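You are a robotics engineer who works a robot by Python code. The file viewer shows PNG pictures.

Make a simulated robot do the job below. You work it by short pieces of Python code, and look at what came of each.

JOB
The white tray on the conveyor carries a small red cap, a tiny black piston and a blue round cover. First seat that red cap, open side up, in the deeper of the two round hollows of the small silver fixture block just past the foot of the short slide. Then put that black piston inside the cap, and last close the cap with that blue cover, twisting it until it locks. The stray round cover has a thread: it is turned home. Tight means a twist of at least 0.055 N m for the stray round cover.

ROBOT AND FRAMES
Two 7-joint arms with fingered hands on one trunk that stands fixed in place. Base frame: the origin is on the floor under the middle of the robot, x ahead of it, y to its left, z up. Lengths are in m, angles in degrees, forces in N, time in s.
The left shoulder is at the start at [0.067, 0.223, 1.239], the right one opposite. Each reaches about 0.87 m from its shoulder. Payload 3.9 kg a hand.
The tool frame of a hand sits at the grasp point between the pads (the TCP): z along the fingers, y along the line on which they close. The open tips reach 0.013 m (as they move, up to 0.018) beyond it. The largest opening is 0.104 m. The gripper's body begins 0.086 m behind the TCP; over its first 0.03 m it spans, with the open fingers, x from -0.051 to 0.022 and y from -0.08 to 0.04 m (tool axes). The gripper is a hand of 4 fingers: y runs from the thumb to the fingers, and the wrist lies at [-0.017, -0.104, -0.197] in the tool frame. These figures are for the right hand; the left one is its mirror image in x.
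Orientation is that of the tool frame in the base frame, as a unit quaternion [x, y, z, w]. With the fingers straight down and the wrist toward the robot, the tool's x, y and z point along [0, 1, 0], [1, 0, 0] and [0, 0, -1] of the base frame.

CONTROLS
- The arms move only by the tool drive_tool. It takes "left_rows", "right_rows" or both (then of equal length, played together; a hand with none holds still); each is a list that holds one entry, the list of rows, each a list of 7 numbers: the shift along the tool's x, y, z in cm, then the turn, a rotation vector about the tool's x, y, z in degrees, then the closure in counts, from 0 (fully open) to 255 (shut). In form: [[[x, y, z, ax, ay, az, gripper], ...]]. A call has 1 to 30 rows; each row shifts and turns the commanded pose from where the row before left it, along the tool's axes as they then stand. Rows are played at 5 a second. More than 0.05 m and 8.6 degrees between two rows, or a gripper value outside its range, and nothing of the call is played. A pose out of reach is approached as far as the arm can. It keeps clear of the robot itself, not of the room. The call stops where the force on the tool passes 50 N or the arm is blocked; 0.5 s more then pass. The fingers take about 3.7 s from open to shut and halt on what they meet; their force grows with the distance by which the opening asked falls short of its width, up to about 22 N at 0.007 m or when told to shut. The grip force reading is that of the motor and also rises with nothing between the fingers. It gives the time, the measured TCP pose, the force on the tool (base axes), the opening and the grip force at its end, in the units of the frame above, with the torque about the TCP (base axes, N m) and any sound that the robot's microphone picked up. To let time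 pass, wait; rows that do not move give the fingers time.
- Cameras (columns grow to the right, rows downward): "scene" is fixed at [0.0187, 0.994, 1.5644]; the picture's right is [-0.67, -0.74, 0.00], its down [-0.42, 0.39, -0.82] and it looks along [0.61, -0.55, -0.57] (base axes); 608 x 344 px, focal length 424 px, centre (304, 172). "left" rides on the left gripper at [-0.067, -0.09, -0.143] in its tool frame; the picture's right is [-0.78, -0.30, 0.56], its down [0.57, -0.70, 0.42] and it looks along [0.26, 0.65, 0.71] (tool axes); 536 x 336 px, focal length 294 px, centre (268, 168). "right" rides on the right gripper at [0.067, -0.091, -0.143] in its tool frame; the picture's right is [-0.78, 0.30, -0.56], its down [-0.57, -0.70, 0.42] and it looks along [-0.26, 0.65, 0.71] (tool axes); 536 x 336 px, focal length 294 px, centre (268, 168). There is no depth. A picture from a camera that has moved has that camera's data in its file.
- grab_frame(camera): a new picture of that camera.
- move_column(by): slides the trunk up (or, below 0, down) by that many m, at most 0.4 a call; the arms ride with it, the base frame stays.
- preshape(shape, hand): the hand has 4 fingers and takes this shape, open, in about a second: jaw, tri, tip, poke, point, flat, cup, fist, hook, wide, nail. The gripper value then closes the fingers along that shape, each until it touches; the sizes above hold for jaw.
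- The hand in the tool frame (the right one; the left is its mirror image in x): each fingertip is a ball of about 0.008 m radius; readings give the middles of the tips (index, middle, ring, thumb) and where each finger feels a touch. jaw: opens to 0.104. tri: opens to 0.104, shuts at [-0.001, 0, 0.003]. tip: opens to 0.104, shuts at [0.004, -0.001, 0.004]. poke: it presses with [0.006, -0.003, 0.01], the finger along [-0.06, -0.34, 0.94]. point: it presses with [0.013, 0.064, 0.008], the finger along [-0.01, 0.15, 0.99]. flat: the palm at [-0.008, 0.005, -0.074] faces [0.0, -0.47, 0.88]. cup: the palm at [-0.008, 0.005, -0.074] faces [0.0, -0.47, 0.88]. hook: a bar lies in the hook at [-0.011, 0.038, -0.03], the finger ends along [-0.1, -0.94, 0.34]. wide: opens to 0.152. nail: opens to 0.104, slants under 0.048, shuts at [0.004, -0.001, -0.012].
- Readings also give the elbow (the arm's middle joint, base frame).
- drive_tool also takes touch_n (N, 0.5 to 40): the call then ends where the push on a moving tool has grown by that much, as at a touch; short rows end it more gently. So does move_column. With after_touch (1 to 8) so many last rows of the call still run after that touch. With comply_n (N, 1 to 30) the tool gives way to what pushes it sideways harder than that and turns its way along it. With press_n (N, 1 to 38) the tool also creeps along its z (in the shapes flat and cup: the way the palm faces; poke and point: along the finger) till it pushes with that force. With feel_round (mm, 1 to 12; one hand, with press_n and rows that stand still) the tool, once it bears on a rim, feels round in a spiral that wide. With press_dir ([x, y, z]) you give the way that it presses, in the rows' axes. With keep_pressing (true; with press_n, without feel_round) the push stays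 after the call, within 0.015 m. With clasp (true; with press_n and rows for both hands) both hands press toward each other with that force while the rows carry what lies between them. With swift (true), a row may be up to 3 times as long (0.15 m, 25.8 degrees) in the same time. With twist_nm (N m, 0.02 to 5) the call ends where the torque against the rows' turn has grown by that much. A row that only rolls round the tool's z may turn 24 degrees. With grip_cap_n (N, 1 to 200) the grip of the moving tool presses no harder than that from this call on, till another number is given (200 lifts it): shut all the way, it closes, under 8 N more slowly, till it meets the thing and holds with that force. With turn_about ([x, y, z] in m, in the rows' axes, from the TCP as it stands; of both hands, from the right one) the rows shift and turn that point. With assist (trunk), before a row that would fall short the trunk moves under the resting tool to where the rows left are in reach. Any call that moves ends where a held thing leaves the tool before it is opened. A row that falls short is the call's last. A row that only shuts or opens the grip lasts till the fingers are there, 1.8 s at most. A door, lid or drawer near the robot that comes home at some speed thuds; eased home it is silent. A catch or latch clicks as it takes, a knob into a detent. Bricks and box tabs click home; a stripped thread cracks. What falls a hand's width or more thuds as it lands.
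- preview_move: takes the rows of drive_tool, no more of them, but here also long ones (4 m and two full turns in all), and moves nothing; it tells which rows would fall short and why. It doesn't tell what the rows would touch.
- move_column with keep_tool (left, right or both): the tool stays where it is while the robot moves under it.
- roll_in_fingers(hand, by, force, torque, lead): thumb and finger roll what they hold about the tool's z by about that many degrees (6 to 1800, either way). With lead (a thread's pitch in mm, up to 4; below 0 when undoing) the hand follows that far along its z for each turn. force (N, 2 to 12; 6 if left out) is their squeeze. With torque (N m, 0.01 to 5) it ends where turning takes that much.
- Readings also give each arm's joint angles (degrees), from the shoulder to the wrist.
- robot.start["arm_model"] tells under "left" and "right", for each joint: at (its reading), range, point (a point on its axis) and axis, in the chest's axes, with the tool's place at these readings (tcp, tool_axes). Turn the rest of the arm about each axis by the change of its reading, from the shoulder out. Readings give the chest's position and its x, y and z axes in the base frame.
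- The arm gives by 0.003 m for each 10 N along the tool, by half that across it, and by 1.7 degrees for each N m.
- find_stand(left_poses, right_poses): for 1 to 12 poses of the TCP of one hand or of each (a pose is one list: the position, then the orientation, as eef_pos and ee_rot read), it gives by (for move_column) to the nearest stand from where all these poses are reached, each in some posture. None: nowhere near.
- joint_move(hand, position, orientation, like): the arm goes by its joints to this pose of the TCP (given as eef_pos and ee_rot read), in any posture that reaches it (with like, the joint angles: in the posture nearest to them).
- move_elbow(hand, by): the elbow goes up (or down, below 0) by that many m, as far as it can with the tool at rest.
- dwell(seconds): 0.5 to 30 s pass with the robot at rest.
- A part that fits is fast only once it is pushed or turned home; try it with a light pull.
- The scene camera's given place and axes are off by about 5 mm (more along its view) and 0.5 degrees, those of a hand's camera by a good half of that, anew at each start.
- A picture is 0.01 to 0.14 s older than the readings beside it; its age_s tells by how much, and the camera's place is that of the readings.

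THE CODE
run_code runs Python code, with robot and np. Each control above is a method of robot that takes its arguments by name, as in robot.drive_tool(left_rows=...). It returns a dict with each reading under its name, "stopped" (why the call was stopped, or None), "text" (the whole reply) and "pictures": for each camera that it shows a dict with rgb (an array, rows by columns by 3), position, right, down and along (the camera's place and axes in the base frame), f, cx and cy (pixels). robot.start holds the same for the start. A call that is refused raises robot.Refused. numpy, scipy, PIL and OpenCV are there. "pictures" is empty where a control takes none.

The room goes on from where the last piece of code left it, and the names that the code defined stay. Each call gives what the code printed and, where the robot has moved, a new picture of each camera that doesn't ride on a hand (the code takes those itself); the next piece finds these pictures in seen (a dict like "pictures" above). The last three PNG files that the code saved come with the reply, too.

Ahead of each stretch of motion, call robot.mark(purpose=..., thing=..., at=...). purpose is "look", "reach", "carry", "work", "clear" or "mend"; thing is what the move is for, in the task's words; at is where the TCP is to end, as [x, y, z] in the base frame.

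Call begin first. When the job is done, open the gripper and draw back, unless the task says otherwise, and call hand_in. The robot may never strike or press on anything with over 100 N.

Request:
begin()

```text
The code runs in /workdir/runs/start0.
time: 0.0
left_eef_pos: [0.3894, 0.4856, 1.271]
left_ee_rot: [0.707, 0.707, 0.0, 0.001]
left_contact_force: [-0.3, 0.8, 0.2]
left_moment: [0.0, -0.01, 0.0]
left_finger_gap: 0.1034
left_gripper_force: 0.0
left_shape: jaw
left_fingertips: [[-0.0117, 0.0592, 0.0033], [0.0105, 0.0604, 0.0035], [0.0351, 0.0597, 0.0004], [-0.0002, -0.0598, 0.0012]]
left_joint angles: [-9.7, 76.3, 58.7, 119.6, 89.3, -104.1, 16.7]
left_elbow: [0.058, 0.5082, 1.1974]
right_eef_pos: [0.5112, 0.0975, 1.2505]
right_ee_rot: [0.707, 0.707, 0.0, 0.001]
right_contact_force: [0.0, -0.4, -0.7]
right_moment: [0.0, 0.0, 0.02]
right_finger_gap: 0.1036
right_gripper_force: 0.1
right_shape: jaw
right_fingertips: [[0.0131, 0.0592, 0.0033], [-0.0109, 0.0601, 0.0037], [-0.035, 0.0583, 0.0], [-0.001, -0.0605, 0.0011]]
right_joint angles: [102.2, 33.0, -55.6, 85.3, -111.7, 100.4, -111.3]
right_elbow: [0.3618, -0.2477, 1.3519]
trunk travel left (down, up): [-0.692, 0.248]
chest position: [-0.0003, 0.0, 1.2381]
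chest axes: [[1.0, 0.0004, -0.0002], [-0.0004, 1.0, -0.0002], [0.0002, 0.0002, 1.0]]
at 0 s; pictures: scene
```

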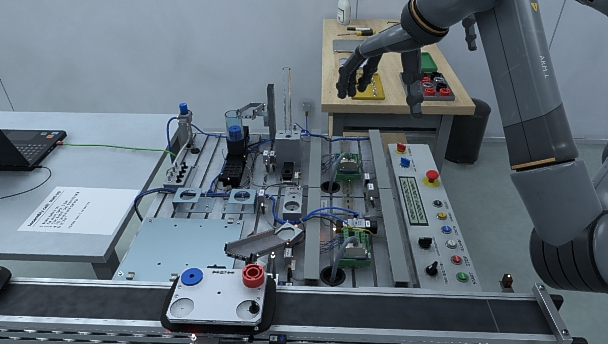

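```python
from PIL import Image
import json
print(robot.start.keys())
print(robot.start['arm_model'])
def save(p,name,scale=2,crop=None):
    im=Image.fromarray(p['rgb'])
    if crop: im=im.crop(crop)
    im=im.resize((int(im.width*scale),int(im.height*scale)),Image.LANCZOS)
    im.save(name)
P0={}
for c in ['scene','left','right']:
    r=robot.grab_frame(camera=c)
    p=r['pictures'][c];P0[c]=p
    print(c,{k:v for k,v in p.items() if k!='rgb'})
    save(p,c+'0.png',2.5)
```

```text
dict_keys(['stopped', 'text', 'time', 'left_eef_pos', 'left_ee_rot', 'left_contact_force', 'left_moment', 'left_finger_gap', 'left_gripper_force', 'left_shape', 'left_fingertips', 'left_joint angles', 'left_elbow', 'right_eef_pos', 'right_ee_rot', 'right_contact_force', 'right_moment', 'right_finger_gap', 'right_gripper_force', 'right_shape', 'right_fingertips', 'right_joint angles', 'right_elbow', 'trunk travel left (down, up)', 'chest position', 'chest axes', 'pictures', 'arm_model'])
{'left': {'at': [-9.65, 76.34, 58.65, 119.63, 89.3, -104.11, 16.73], 'range': [[-66.0, 170.0], [-23.0, 147.0], [-147.0, 147.0], [2.0, 144.0], [-164.0, 164.0], [-115.0, 115.0], [-172.0, 172.0]], 'point': [[0.0698, 0.1533, 0.0001], [0.0664, 0.2227, 0.0004], [0.0589, 0.3068, -0.0195], [0.0604, 0.51, -0.0439], [0.1325, 0.508, 0.0433], [0.2846, 0.5023, 0.2286], [0.3177, 0.5022, 0.1846]], 'axis': [[0.0, -0.9553, -0.2957], [0.9859, 0.0496, -0.16], [0.0859, -0.9696, 0.229], [0.7671, -0.0823, -0.6362], [-0.5951, 0.2792, -0.7536], [-0.2302, -0.9576, -0.1731], [-0.6018, 0.0003, 0.7987]], 'slides': [False, False, False, False, False, False, False], 'tcp': [0.389, 0.4854, 0.032], 'tool_axes': [[0.0002, 1.0, -0.0002], [1.0, -0.0002, -0.0001], [-0.0001, -0.0002, -1.0]]}, 'right': {'at': [102.17, 32.96, -55.57, 85.33, -111.66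, 100.41, -111.28], 'range': [[-66.0, 170.0], [-23.0, 147.0], [-147.0, 147.0], [2.0, 144.0], [-164.0, 164.0], [-115.0, 115.0], [-172.0, 172.0]], 'point': [[0.0698, -0.1538, 0.0001], [0.0899, -0.2159, 0.0238], [0.1715, -0.2333, 0.0476], [0.3649, -0.2458, 0.1132], [0.4118, -0.1541, 0.1598], [0.4068, 0.0806, 0.2087], [0.4399, 0.0807, 0.1648]], 'axis': [[0.0, -0.9554, 0.2953], [0.211, -0.2887, -0.9339], [0.9407, -0.1997, 0.2743], [-0.3243, -0.2913, 0.9], [0.1761, 0.9162, 0.36], [-0.7441, 0.3633, -0.5606], [0.602, 0.0009, -0.7985]], 'slides': [False, False, False, False, False, False, False], 'tcp': [0.5113, 0.0976, 0.0122], 'tool_axes': [[-0.0002, 1.0, 0.001], [1.0, 0.0002, 0.0003], [0.0003, 0.001, -1.0]]}}
scene {'position': array([0.0187, 0.994 , 1.5644]), 'right': array([-0.6724, -0.7402,  0.    ]), 'down': array([-0.4244,  0.3855, -0.8193]), 'along': array([ 0.6065, -0.5509, -0.5733]), 'f': 424.5, 'cx': 304.0, 'cy': 172.0, 'age_s': 0.085}
left {'position': array([0.2989, 0.4189, 1.4134]), 'right': array([-0.2954, -0.7768, -0.5561]), 'down': array([-0.7018,  0.5714, -0.4254]), 'along': array([ 0.6483,  0.2646, -0.7139]), 'f': 294.1, 'cx': 268.0, 'cy': 168.0, 'age_s': 0.032}
right {'position': array([0.4219, 0.1639, 1.3955]), 'right': array([ 0.2975, -0.7751,  0.5575]), 'down': array([-0.7002, -0.5741, -0.4245]), 'along': array([ 0.649 , -0.264 , -0.7134]), 'f': 294.1, 'cx': 268.0, 'cy': 168.0, 'age_s': 0.05}
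at 0 s; pictures: scene0.png, left0.png, right0.png
```

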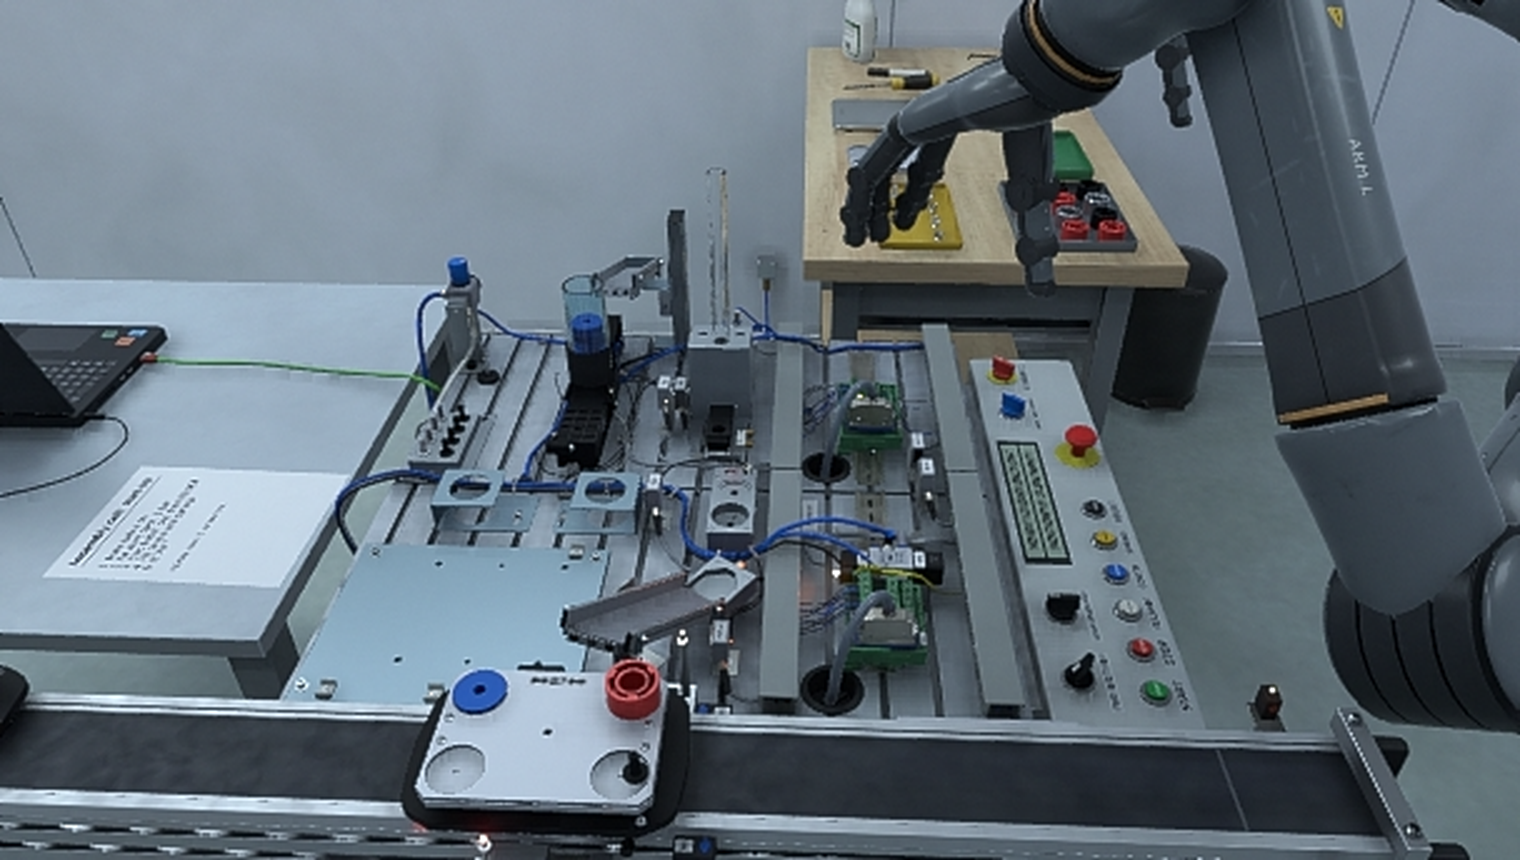

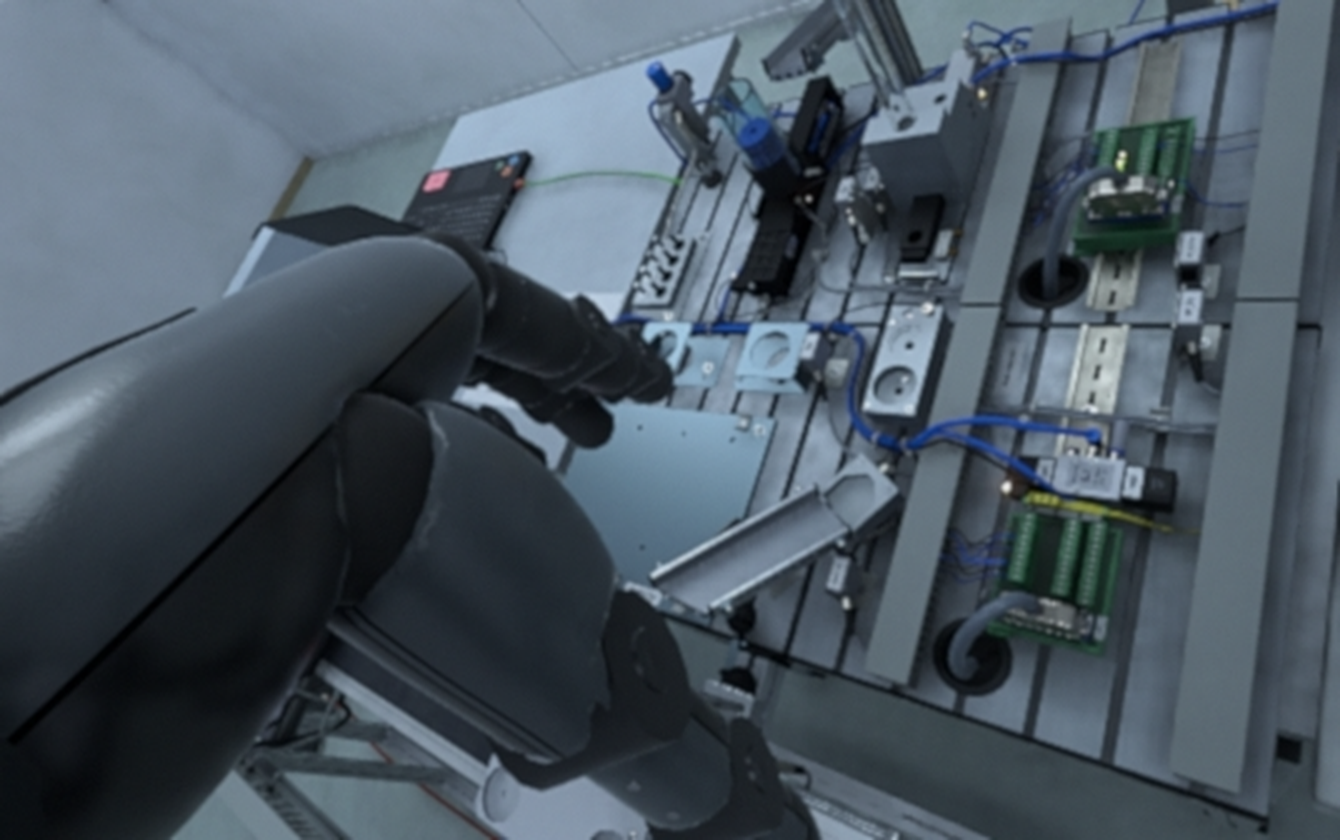

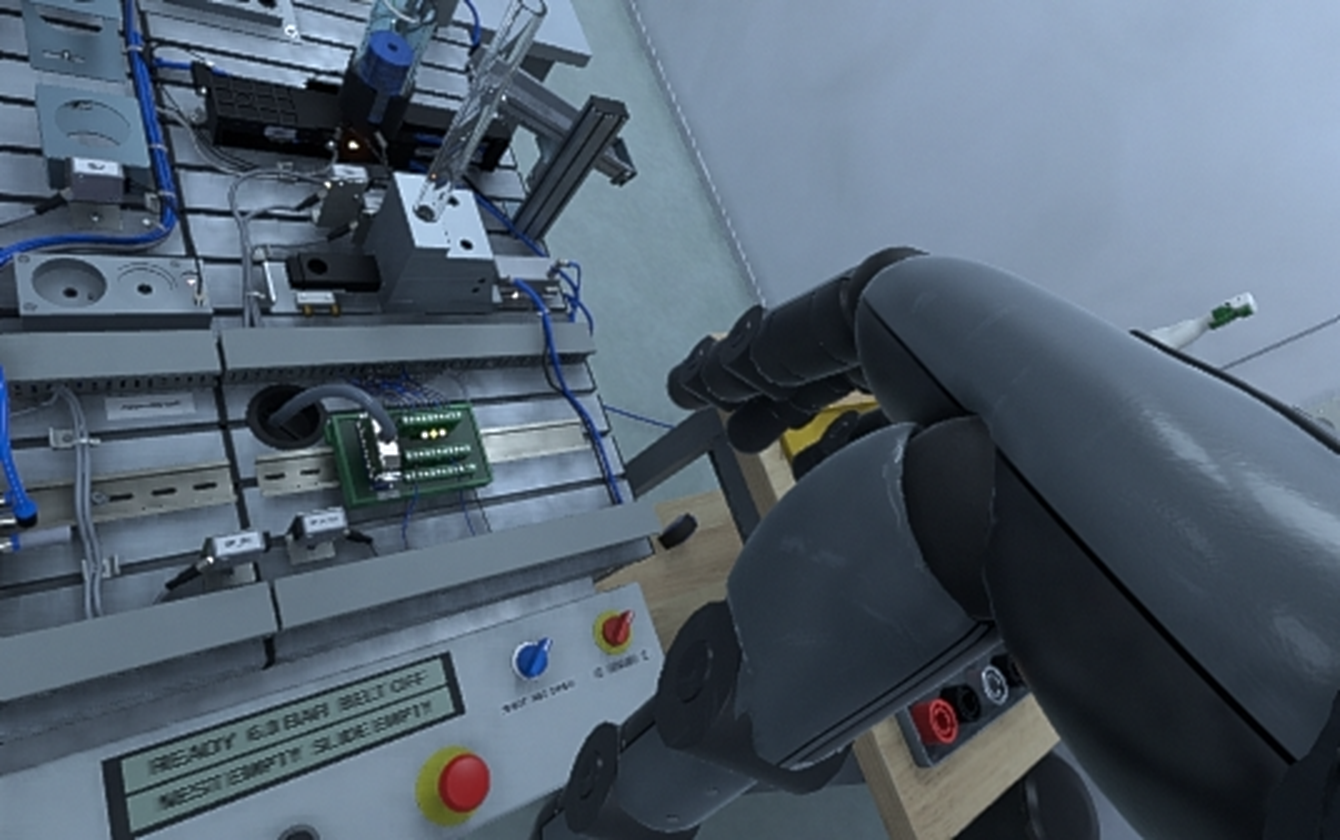

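```python
def avg(c,n=6):
    ps=[robot.grab_frame(camera=c)['pictures'][c] for i in range(n)]
    p=dict(ps[-1]); p['rgb']=np.clip(np.mean([q['rgb'].astype(float) for q in ps],0)+.5,0,255).astype(np.uint8)
    return p
for c in P0: P0[c]=avg(c)
save(P0['scene'],'a.png',10,(155,250,285,340))
save(P0['scene'],'b.png',10,(220,165,330,265))
save(P0['right'],'c.png',10,(0,80,110,150))
```

```text
at 0 s; pictures: a.png, b.png, c.png
```

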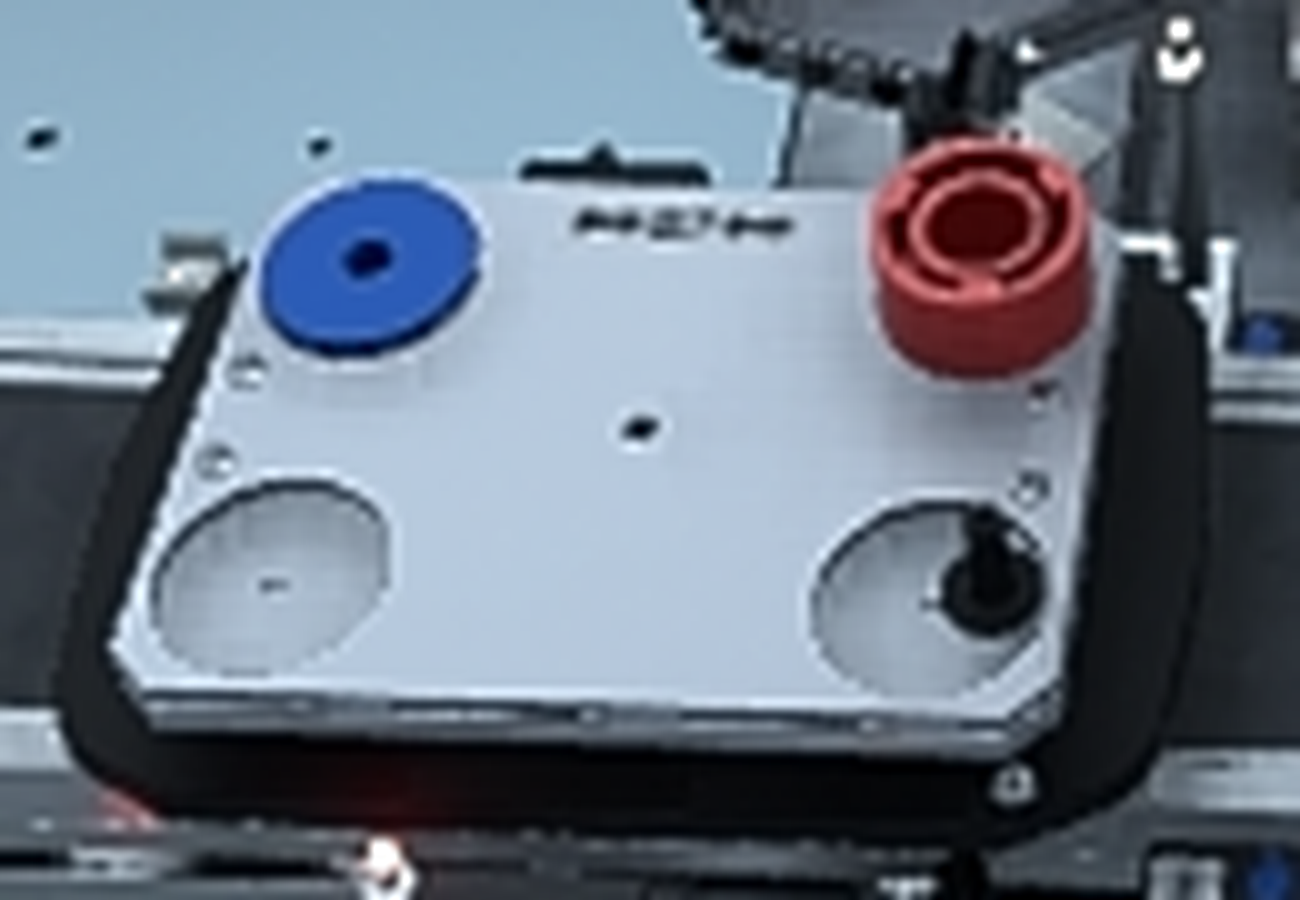

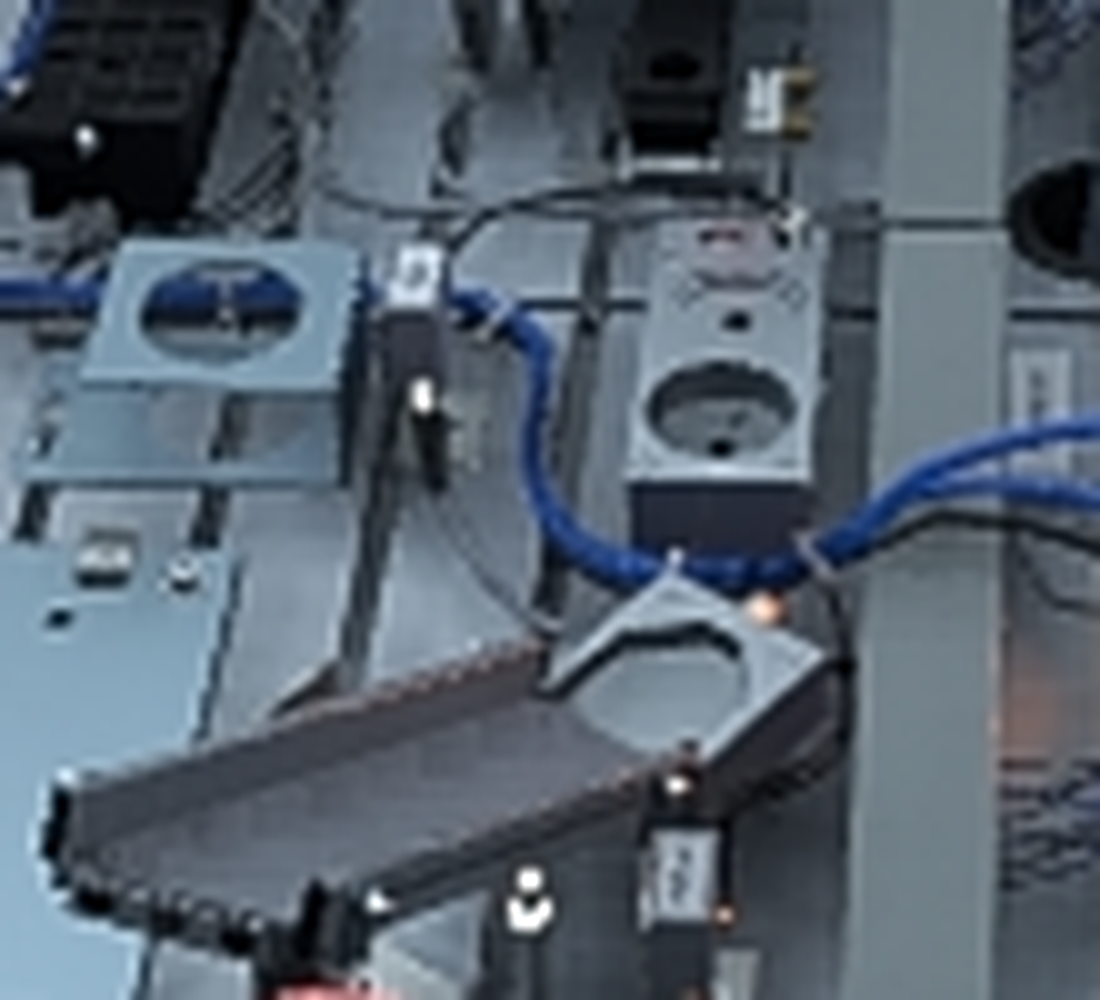

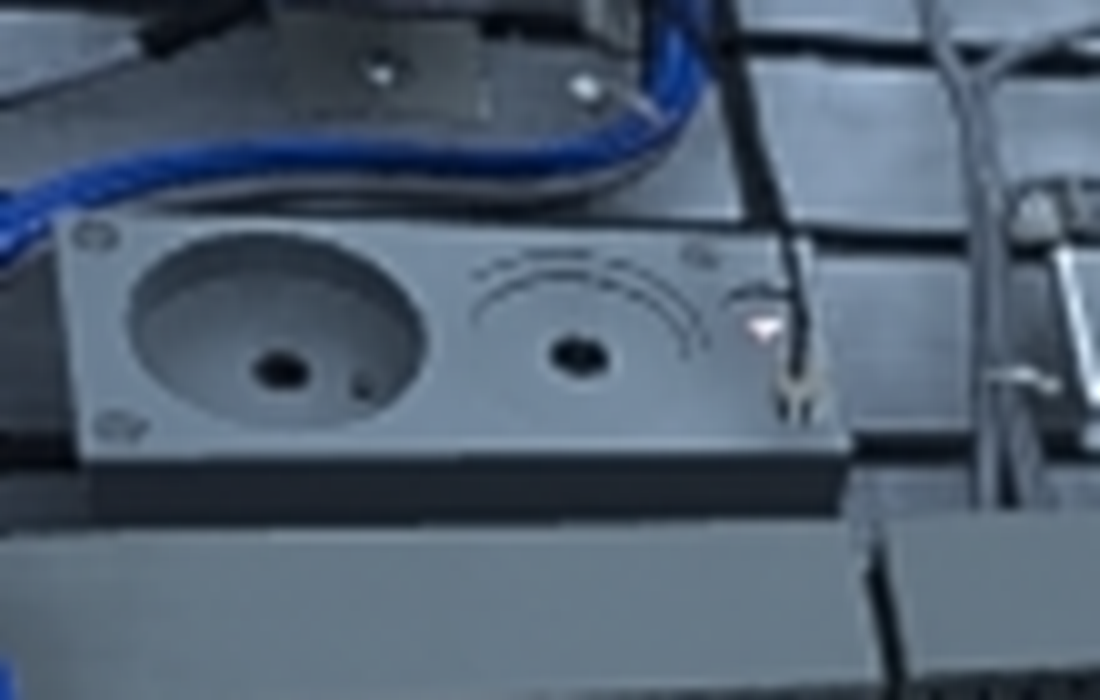

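```python
save(P0['left'],'a.png',10,(320,105,400,185))
save(P0['left'],'b.png',8,(170,270,330,336))
def ray(p,u,v):
    d=p['along']+p['right']*(u-p['cx'])/p['f']+p['down']*(v-p['cy'])/p['f']
    return np.array(p['position']),d/np.linalg.norm(d)
def tri(obs):
    A=np.zeros((3,3));b=np.zeros(3);rs=[]
    for p,u,v in obs:
        o,d=ray(p,u,v);M=np.eye(3)-np.outer(d,d);A+=M;b+=M@o;rs.append((o,M))
    X=np.linalg.solve(A,b)
    return X,[round(float(np.linalg.norm(M@(X-o))),4) for o,M in rs]
def onz(p,u,v,z):
    o,d=ray(p,u,v);return o+d*(z-o[2])/d[2]
def proj(p,X):
    d=np.asarray(X)-p['position'];w=d@p['along']
    return np.stack([p['cx']+p['f']*(d@p['right'])/w,p['cy']+p['f']*(d@p['down'])/w],-1)
np.set_printoptions(precision=4,suppress=True)
print(tri([(P0['scene'],292.1,205.9),(P0['right'],27.8,112.9),(P0['left'],895/2.5,385/2.5)]))
```

```text
(array([0.704 , 0.4162, 0.8231]), [0.0014, 0.0017, 0.0027])
at 0 s; pictures: a.png, b.png
```

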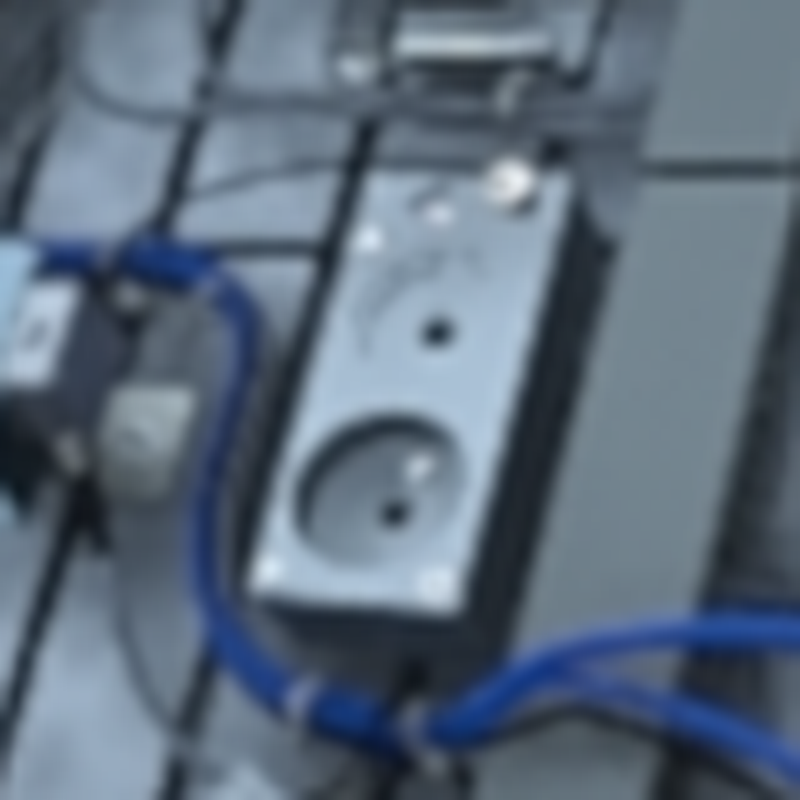

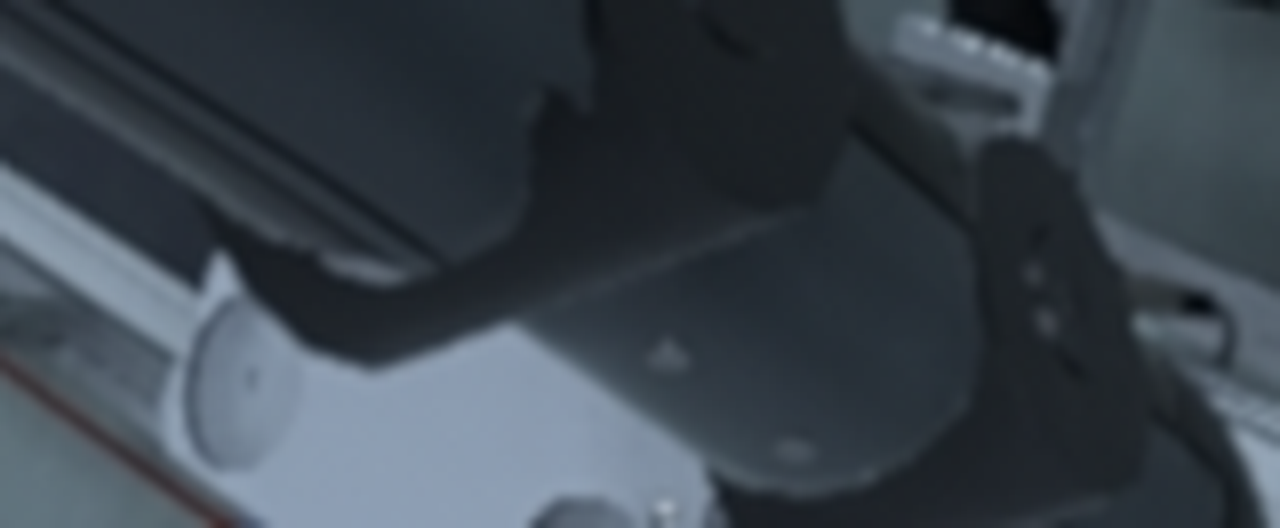

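```python
S=P0['scene'];L=P0['left'];Rr=P0['right']
print('pocket centre',tri([(S,182.3,308.4),(L,201.4,317.2)]))
print('hollow floor',tri([(S,292.1,209.7),(Rr,28.2,117.0),(L,359.5,156.3)]))
print('hollow rim',tri([(S,292.1,205.9),(Rr,27.8,112.9),(L,358.1,154.0)]))
print('shallow hole',tri([(S,293.7,197.0),(Rr,57.9,115.6),(L,363.7,138.2)]))
print('pin',tri([(S,293.8,206.7),(Rr,36.2,118.6),(L,361.6,151.7)]))
print('corner',tri([(S,282.7,212.9),(Rr,5.5,101.3),(L,345.0,164.7)]))
print('corner',tri([(S,301.2,213.2),(Rr,8,126.2),(L,366.1,166.1)]))
for z in [0.93,0.95,0.97]:
    print(z,'cover',onz(S,191.9,275.8,z+.004),'cap',onz(S,253.1,272.1,z+.022),'piston',onz(S,254.3,309,z))
    print(np.linalg.norm(onz(S,242.2,272,z+.022)-onz(S,264.1,272,z+.022)))
```

```text
pocket centre (array([0.5041, 0.837 , 0.9528]), [0.0006, 0.0006])
hollow floor (array([0.7046, 0.4162, 0.8096]), [0.0013, 0.0019, 0.0028])
hollow rim (array([0.7039, 0.4161, 0.8231]), [0.0013, 0.0017, 0.0026])
shallow hole (array([0.7343, 0.384 , 0.8191]), [0.0014, 0.0019, 0.0028])
pin (array([0.7099, 0.4058, 0.8114]), [0.0014, 0.0022, 0.0033])
corner (array([0.7004, 0.4534, 0.8219]), [0.0016, 0.0023, 0.0035])
corner (array([0.665 , 0.4175, 0.8223]), [0.0014, 0.0019, 0.0027])
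0.93 cover [0.573  0.7812 0.934 ] cap [0.4877 0.6974 0.952 ] piston [0.4339 0.7367 0.93  ]
0.04122917449562565
0.95 cover [0.5554 0.7879 0.954 ] cap [0.4724 0.7071 0.972 ] piston [0.4208 0.7448 0.95  ]
0.03988269590334529
0.97 cover [0.5379 0.7947 0.974 ] cap [0.4571 0.7168 0.992 ] piston [0.4077 0.7529 0.97  ]
0.03853621731106484
at 0 s; pictures: none, as the robot has not moved
```

```python
from scipy.spatial.transform import Rotation as Rot, Slerp
R0=Rot.from_matrix(np.array([[0,1,0],[1,0,0],[0,0,-1]]).T)
def Ryaw(y): return Rot.from_euler('z',y,degrees=True)*R0
def pose(p,y): return [float(v) for v in list(p)+list(Ryaw(y).as_quat())]
for name,ps in dict(cap=[pose([.470,.709,.975],45)],pis=[pose([.419,.746,.975],50)],cov=[pose([.553,.789,.97],50)],cov40=[pose([.553,.789,.97],40)],cov60=[pose([.553,.789,.97],60)],fix=[pose([.704,.416,.835],20)],
   all=[pose([.470,.709,.975],45),pose([.419,.746,.975],50),pose([.553,.789,.96],50),pose([.553,.789,1.03],50),pose([.704,.416,.825],20),pose([.704,.416,.825],50),pose([.704,.416,.825],-10)]).items():
    r=robot.find_stand(left_poses=ps); print(name,r['text'])
print(onz(S,535,287,.94),onz(S,570,340,.94),onz(S,0,280,.93))
```

```text
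cap by: 0.0
pis by: 0.0
cov by: None
cov40 by: None
cov60 by: None
fix by: -0.2
all by: None
[0.1173 0.3272 0.94  ] [0.0307 0.3942 0.94  ] [0.814  1.0567 0.93  ]
at 0 s; pictures: scene
```

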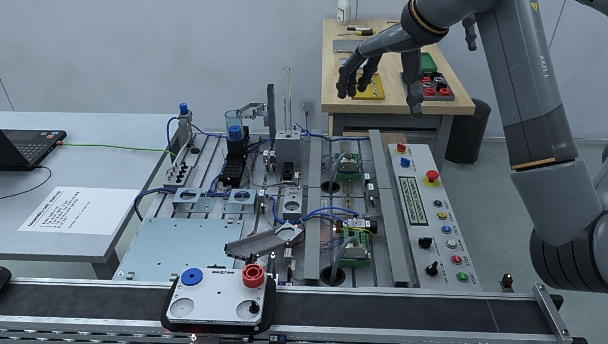

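```python
from scipy.optimize import least_squares
AM=robot.start['arm_model']
def fk(q,side='left',chest=np.array([-0.0003,0,1.2381]),full=False):
    m=AM[side];R=np.eye(3);t=np.zeros(3);pts=[]
    for i in range(7):
        a=np.array(m['axis'][i]);a/=np.linalg.norm(a);p=np.array(m['point'][i])
        pts.append(R@p+t+chest)
        Ri=Rot.from_rotvec(a*np.radians(q[i]-m['at'][i])).as_matrix()
        t=R@(p-Ri@p)+t;R=R@Ri
    P=R@np.array(m['tcp'])+t+chest; Rt=R@np.array(m['tool_axes']).T
    return (P,Rt,np.array(pts)) if full else (P,Rt)
def ik(p,R,q0,dz=0,side='left',w=1e-5):
    ch=np.array([-0.0003,0,1.2381+dz]);rg=np.array(AM[side]['range']);q0=np.clip(q0,rg[:,0]+1.1,rg[:,1]-1.1)
    def f(q):
        P,Rt=fk(q,side,ch)
        return np.r_[P-p,0.2*Rot.from_matrix(Rt@R.as_matrix().T).as_rotvec(),w*(q-q0)]
    s=least_squares(f,q0,bounds=(rg[:,0]+1,rg[:,1]-1))
    return s.x,np.linalg.norm(s.fun[:6]),fk(s.x,side,ch,True)[2]
q0=np.array(robot.start['left_joint angles'])
def Rt(yaw,tilt=0,roll=0): # tilt>0: fingers point outward (+y)
    return Ryaw(yaw)*Rot.from_euler('x',-tilt,degrees=True)*Rot.from_euler('y',roll,degrees=True)
print(Rt(0,10).as_matrix())
for dz in [0,-.05,-.1,-.15,-.2]:
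  for tilt in [0,5,10]:
    q,e,pts=ik(np.array([.553,.789,.96]),Rt(50,tilt),q0,dz,w=1e-6);print('cov',dz,tilt,q.round(0),round(e,4),pts[3])
  for yaw in [-20,20,60]:
    q,e,pts=ik(np.array([.704,.416,.835]),Rt(yaw),q0,dz,w=1e-6);print('fix',dz,yaw,q.round(0),round(e,4),pts[3])
```

```text
[[ 0.      0.9848  0.1736]
 [ 1.      0.      0.    ]
 [ 0.      0.1736 -0.9848]]
cov 0 0 [ 43.  62. -13.  28.  46. -52.  18.] 0.0 [0.2468 0.4513 1.1736]
cov 0 5 [ 31.  60.  -1.  42.  36. -52.  24.] 0.0 [0.2135 0.4598 1.1402]
cov 0 10 [ 24.  58.   4.  50.  29. -49.  29.] 0.0 [0.1919 0.4608 1.1191]
fix 0 -20 [ 39.  34.  -7.  49.  53. -57. -32.] 0.0 [0.2814 0.355  1.078 ]
fix 0 20 [ 32.  30. -12.  60.  17. -56.  30.] 0.0 [0.2549 0.3445 1.0436]
fix 0 60 [ 41.  28. -25.  49.   4. -71.  78.] 0.0 [0.2911 0.3189 1.065 ]
cov -0.05 0 [ 42.  65.  -8.  35.  43. -59.  19.] 0.0 [0.2375 0.4602 1.1331]
cov -0.05 5 [ 31.  64.  -1.  47.  38. -58.  25.] 0.0 [0.2071 0.4694 1.1065]
cov -0.05 10 [ 24.  63.   5.  54.  32. -55.  29.] 0.0 [0.1865 0.4714 1.0866]
fix -0.05 -20 [ 38.  37.  -7.  58.  52. -63. -26.] 0.0 [0.2734 0.3704 1.0318]
fix -0.05 20 [ 32.  34. -13.  68.  20. -63.  30.] 0.0 [0.2535 0.3607 1.0034]
fix -0.05 60 [ 41.  31. -23.  57.   6. -79.  75.] 0.0 [0.2891 0.3337 1.0216]
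cov -0.1 0 [ 45.  68.  -8.  36.  43. -65.  18.] 0.0 [0.2382 0.4641 1.1029]
cov -0.1 5 [ 34.  67.  -1.  48.  39. -63.  24.] 0.0 [0.2087 0.4746 1.0763]
cov -0.1 10 [ 26.  67.   4.  56.  36. -60.  28.] 0.0 [0.1864 0.4793 1.058 ]
fix -0.1 -20 [ 39.  40.  -6.  64.  53. -68. -22.] 0.0 [0.2723 0.3825 0.9925]
fix -0.1 20 [ 34.  38. -13.  73.  24. -69.  31.] 0.0 [0.2569 0.3746 0.9677]
fix -0.1 60 [ 42.  34. -22.  63.   9. -85.  74.] 0.0 [0.2923 0.3453 0.9837]
cov -0.15 0 [ 53.  70. -12.  34.  44. -68.  16.] 0.0 [0.246  0.4625 1.0807]
cov -0.15 5 [ 39.  71.  -2.  48.  41. -67.  22.] 0.0 [0.2153 0.4766 1.0505]
cov -0.15 10 [ 30.  71.   3.  56.  38. -64.  27.] 0.0 [0.1914 0.4839 1.032 ]
fix -0.15 -20 [ 41.  43.  -6.  67.  55. -73. -19.] 0.0 [0.2759 0.3916 0.9577]
fix -0.15 20 [ 36.  41. -13.  77.  27. -75.  32.] 0.0 [0.2637 0.3857 0.9355]
fix -0.15 60 [ 45.  36. -22.  67.  11. -90.  72.] 0.0 [0.2988 0.3541 0.9501]
cov -0.2 0 [ 66.  72. -26.  26.  50. -69.  14.] 0.0 [0.2601 0.4526 1.0729]
cov -0.2 5 [ 48.  73.  -6.  44.  41. -71.  20.] 0.0 [0.2278 0.4734 1.0292]
cov -0.2 10 [ 37.  74.  -0.  54.  40. -68.  25.] 0.0 [0.2018 0.4842 1.0081]
fix -0.2 -20 [ 44.  45.  -6.  69.  56. -78. -17.] 0.0 [0.2829 0.3976 0.9266]
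fix -0.2 20 [ 40.  44. -13.  79.  30. -80.  32.] 0.0 [0.273  0.3936 0.9062]
fix -0.2 60 [ 48.  39. -22.  69.  14. -95.  70.] 0.0 [0.3076 0.3601 0.9202]
at 0 s; pictures: none, as the robot has not moved
```

```python
cur={'p':np.array(robot.start['left_eef_pos']),'R':Rot.from_quat(robot.start['left_ee_rot']),'g':0}
def rows_from(poses,gs,p0=None,R0_=None):
    p=cur['p'] if p0 is None else p0;R=cur['R'] if R0_ is None else R0_
    rows=[]
    for (pn,Rn),g in zip(poses,gs):
        rows.append([float(v) for v in list(R.inv().apply(np.array(pn)-p)*100)+list((R.inv()*Rn).as_rotvec(degrees=True))]+[float(g)])
        p=np.array(pn);R=Rn
    return rows
def prev(poses):
    r=robot.preview_move(left_rows=[rows_from(poses,[0]*len(poses))]);return r['text']
print(prev([([.470,.709,1.08],Rt(45)),([.470,.709,.975],Rt(45)),([.470,.709,1.03],Rt(45)),([.704,.416,1.0],Rt(20)),([.704,.416,.835],Rt(20))]))
for t in [0,5,10,15,20]:
    print(t,prev([([.553,.789,1.03],Rt(50,t)),([.553,.789,.96],Rt(50,t))]))
```

```text
every row is in reach
left fingertips at the last pose, as now bent (base frame): [[0.763, 0.425, 0.831], [0.756, 0.447, 0.83], [0.747, 0.47, 0.834], [0.647, 0.396, 0.833]]
0 every row is in reach
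left fingertips at the last pose, as now bent (base frame): [[0.6, 0.827, 0.957], [0.583, 0.842, 0.956], [0.564, 0.858, 0.96], [0.514, 0.743, 0.959]]
5 every row is in reach
left fingertips at the last pose, as now bent (base frame): [[0.6, 0.827, 0.962], [0.583, 0.842, 0.961], [0.564, 0.858, 0.965], [0.514, 0.744, 0.954]]
10 every row is in reach
left fingertips at the last pose, as now bent (base frame): [[0.599, 0.826, 0.967], [0.582, 0.842, 0.966], [0.564, 0.857, 0.97], [0.514, 0.744, 0.948]]
15 every row is in reach
left fingertips at the last pose, as now bent (base frame): [[0.599, 0.826, 0.972], [0.582, 0.842, 0.972], [0.563, 0.856, 0.975], [0.515, 0.745, 0.943]]
20 every row is in reach
left fingertips at the last pose, as now bent (base frame): [[0.598, 0.825, 0.977], [0.581, 0.841, 0.977], [0.562, 0.855, 0.98], [0.516, 0.746, 0.938]]
at 0 s; pictures: scene
```

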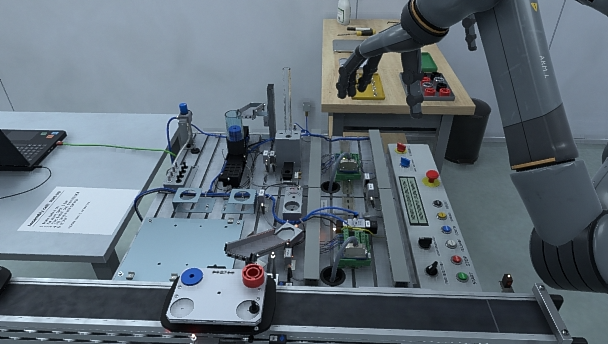

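```python
for y in [-45,-30,-10,45,60,75]:
    print(y,prev([([.704,.416,1.0],Rt(20)),([.704,.416,.835],Rt(20)),([.704,.416,.835],Rt(y))]).split('\nleft fingertips')[0])
for d in [0.005,0.01,0.02]:
    print(d,prev([([.553+d*.64,.789+d*.77,1.03],Rt(50)),([.553+d*.64,.789+d*.77,.95],Rt(50))]).split('\nleft fingertips')[0])
```

```text
-45 left hand would fall short: row 3 (row 3: the arm is stretched; short by 0.001 m and 8.0 degrees; the last pose is in reach with the trunk moved by -0.05 m; with assist the robot looks for a place from which the rows are in reach)
-30 every row is in reach
-10 every row is in reach
45 every row is in reach
60 every row is in reach
75 every row is in reach
0.005 every row is in reach
0.01 left hand would fall short: row 2 (row 2: the arm is stretched; short by 0.03 m and 0.0 degrees; the last pose is in reach with the trunk moved by -0.05 m; with assist the robot looks for a place from which the rows are in reach)
0.02 left hand would fall short: row 1, 2 (row 1: the arm is stretched; short by 0.011 m and 1.0 degrees; no clear posture reaches the last pose from here; it does with the tool turned by [23.0, -19.0, 0.0] degrees about the base axes; with assist the robot looks for a place from which the rows are in reach)
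at 0 s; pictures: scene
```

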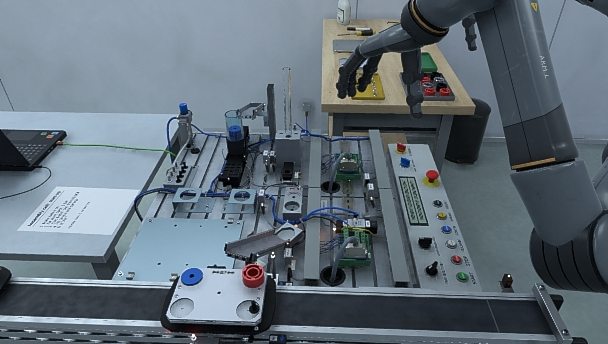

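```python
from scipy.interpolate import CubicSpline, PchipInterpolator
LOG=[]
def G(gap): return float(np.clip(255*(1-gap/0.104),0,255))
def show(r,keys=('time','stopped','left_eef_pos','left_ee_rot','left_contact_force','left_moment','left_finger_gap','left_gripper_force','left_fingertips','left_joint angles','left_elbow')):
    print('\n'.join(l for l in r['text'].split('\n') if not l.startswith('right_') and not l.startswith('chest axes') and not l.startswith('trunk')))
def plan(wps,g=None,step=0.035,astep=6.5,nmin=2,ease=True):
    ps=[cur['p']]+[np.array(w[0],float) for w in wps];Rs=[cur['R']]+[w[1] for w in wps]
    d=[max(np.linalg.norm(ps[i+1]-ps[i])/step,np.degrees((Rs[i].inv()*Rs[i+1]).magnitude())/astep,1e-3) for i in range(len(wps))]
    s=np.r_[0,np.cumsum(d)];f=PchipInterpolator(s,np.array(ps));sl=Slerp(s,Rot.concatenate(Rs))
    n=max(nmin,int(np.ceil(s[-1]*(1.3 if ease else 1))))
    while True:
        t=np.arange(1,n+1)/n
        u=(0.45*t+0.55*(0.5-0.5*np.cos(np.pi*t))) if ease else t
        u=np.clip(u*s[-1],0,s[-1])
        poses=[(f(x),sl([x])[0]) for x in u]
        g1=cur['g'] if g is None else g
        rows=rows_from(poses,[g1]*n)
        a=np.array(rows)
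        if np.linalg.norm(a[:,:3],axis=1).max()<4.9 and np.linalg.norm(a[:,3:6],axis=1).max()<8.4: break
        n+=1
    return rows,poses,g1
def go(wps,g=None,step=0.035,astep=6.5,nmin=2,ease=True,hold=0,quiet=False,**kw):
    global last
    rows,poses,g1=plan(wps,g,step,astep,nmin,ease)
    rows+= [[0,0,0,0,0,0,g1]]*hold
    r=robot.drive_tool(left_rows=[rows],**kw);last=r
    cur['g']=g1
    if r['stopped'] or kw.get('press_n'): sync(r)
    else: cur['p'],cur['R']=np.array(poses[-1][0]),poses[-1][1]
    if not quiet: print(len(rows),'rows');show(r)
    return r
def sync(r):
    cur['p']=np.array(r['left_eef_pos']);cur['R']=Rot.from_quat(r['left_ee_rot'])
V={}
def snap(name,c='left',n=6):
    rs=[robot.grab_frame(camera=c) for i in range(n)]
    p=dict(rs[-1]['pictures'][c]);p['rgb']=np.clip(np.mean([q['pictures'][c]['rgb'].astype(float) for q in rs],0)+.5,0,255).astype(np.uint8)
    p['tcp']=np.array(last['left_eef_pos']);p['R']=Rot.from_quat(last['left_ee_rot']);p['tips']=np.array(last['left_fingertips'])
    V[name]=p;return p
robot.mark(purpose='reach',thing='red cap',at=[0.470,0.709,1.07])
r=robot.move_column(by=-0.06);show(r)
r=robot.preshape(shape='tri',hand='left');last=r;sync(r);show(r)
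p=snap('v0');save(p,'a.png',2.5)
r=go([([0.465,0.704,1.08],Rt(48))],g=G(0.068))
p=snap('v1');save(p,'b.png',2.5)
```

```text
time: 1.3
left_eef_pos: [0.3886, 0.4853, 1.2119]
left_ee_rot: [0.707, 0.707, 0.0, 0.001]
left_contact_force: [-0.2, 0.2, -1.1]
left_moment: [0.01, 0.0, 0.01]
left_finger_gap: 0.1034
left_gripper_force: 0.1
left_shape: jaw
left_fingertips: [[-0.0117, 0.0592, 0.0033], [0.0105, 0.0604, 0.0035], [0.0351, 0.0597, 0.0004], [-0.0002, -0.0598, 0.0012]]
left_joint angles: [-9.5, 76.3, 58.6, 119.6, 89.3, -104.2, 16.8]
left_elbow: [0.0612, 0.5091, 1.1369]
chest position: [0.0008, -0.0004, 1.1782]
time: 2.2
left_eef_pos: [0.3887, 0.4854, 1.2114]
left_ee_rot: [0.707, 0.707, 0.0, 0.001]
left_contact_force: [-0.3, 0.1, 1.6]
left_moment: [0.04, -0.02, 0.0]
left_finger_gap: 0.1035
left_gripper_force: 0.0
left_shape: tri
left_fingertips: [[-0.0117, 0.0592, 0.0033], [0.0105, 0.0604, 0.0035], [0.0297, -0.0075, -0.0511], [-0.0002, -0.0598, 0.0012]]
left_joint angles: [-9.5, 76.3, 58.6, 119.7, 89.2, -104.2, 16.8]
left_elbow: [0.0612, 0.5091, 1.1369]
chest position: [0.001, -0.0004, 1.1782]
10 rows
time: 4.9
left_eef_pos: [0.4646, 0.7053, 1.0797]
left_ee_rot: [0.359, 0.934, 0.0, -0.002]
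left_contact_force: [-0.4, 1.3, 1.0]
left_moment: [0.0, 0.0, -0.02]
left_finger_gap: 0.0686
left_gripper_force: 0.0
left_shape: tri
left_fingertips: [[-0.0109, 0.0417, 0.004], [0.0113, 0.0426, 0.004], [0.0305, -0.0071, -0.0541], [-0.0003, -0.0429, 0.0034]]
left_joint angles: [-11.2, 85.3, 26.2, 88.3, 61.1, -77.1, 40.3]
left_elbow: [0.0758, 0.5111, 1.164]
left joints allow a turn about the tool's z of: [80.0, -110.0]
chest position: [-0.0005, 0.0009, 1.178]
at 5 s; pictures: scene, a.png, b.png
```

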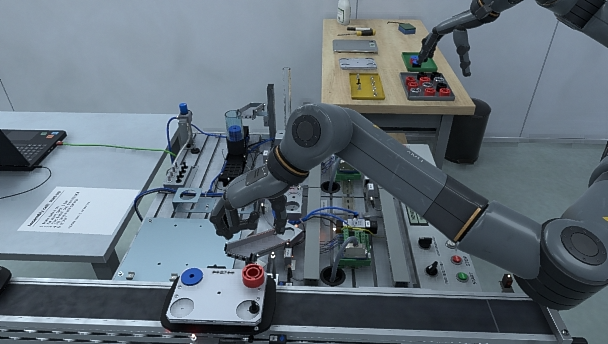

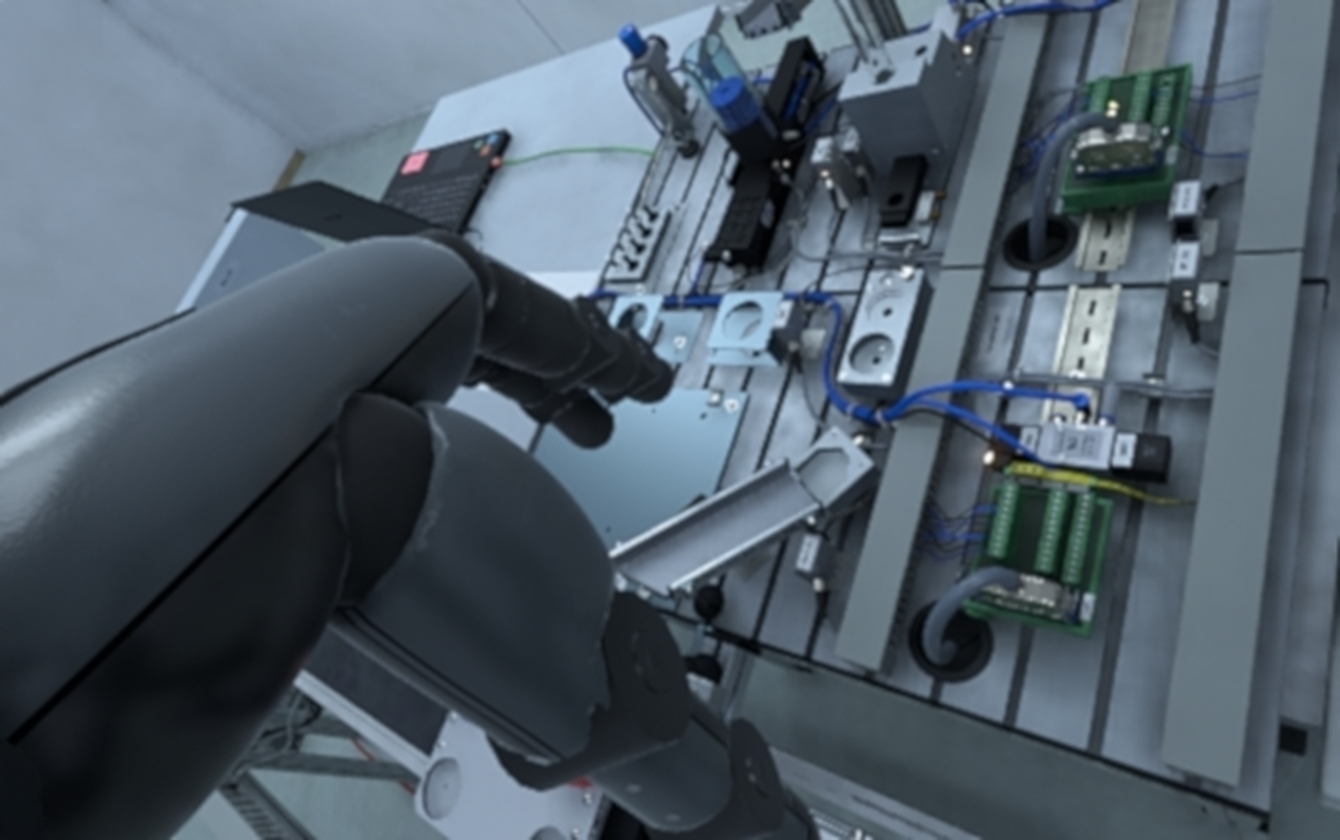

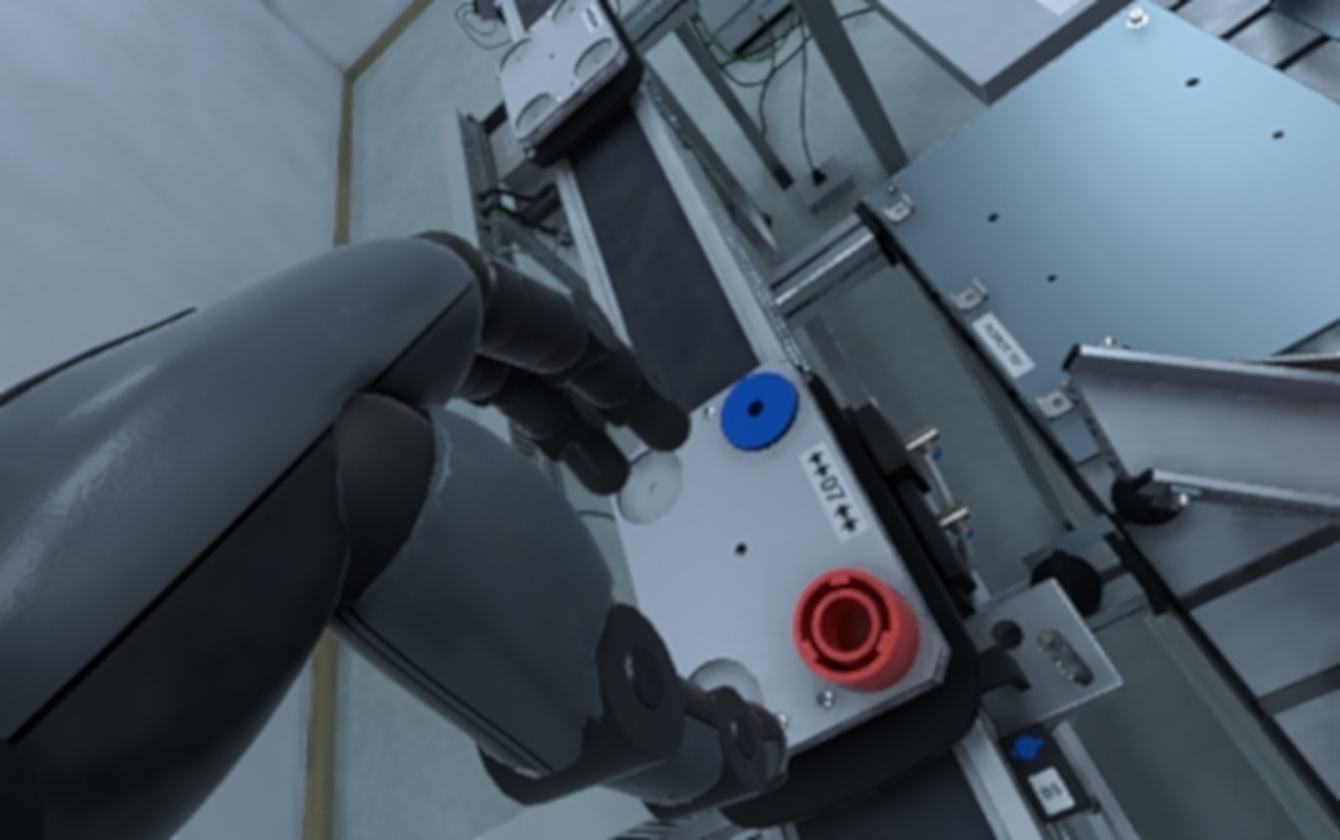

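```python
p=V['v1']
save(p,'a.png',10,(280,205,390,300))
save(p,'b.png',10,(225,135,345,230))
print({k:v for k,v in p.items() if k!='rgb'})
s1=snap('s1','scene');save(s1,'c.png',10,(195,185,305,295))
```

```text
{'position': array([0.4546, 0.5932, 1.2226]), 'right': array([ 0.3753, -0.7386, -0.56  ]), 'down': array([-0.8969, -0.1368, -0.4205]), 'along': array([ 0.234 ,  0.66  , -0.7138]), 'f': 294.1, 'cx': 268.0, 'cy': 168.0, 'age_s': 0.024, 'tcp': array([0.4646, 0.7053, 1.0797]), 'R': Rotation.from_matrix(array([[-0.7425,  0.6698, -0.0037],
                            [ 0.6698,  0.7426,  0.0014],
                            [ 0.0037, -0.0014, -1.    ]])), 'tips': array([[-0.0109,  0.0417,  0.004 ],
       [ 0.0113,  0.0426,  0.004 ],
       [ 0.0305, -0.0071, -0.0541],
       [-0.0003, -0.0429,  0.0034]])}
at 5 s; pictures: a.png, b.png, c.png
```

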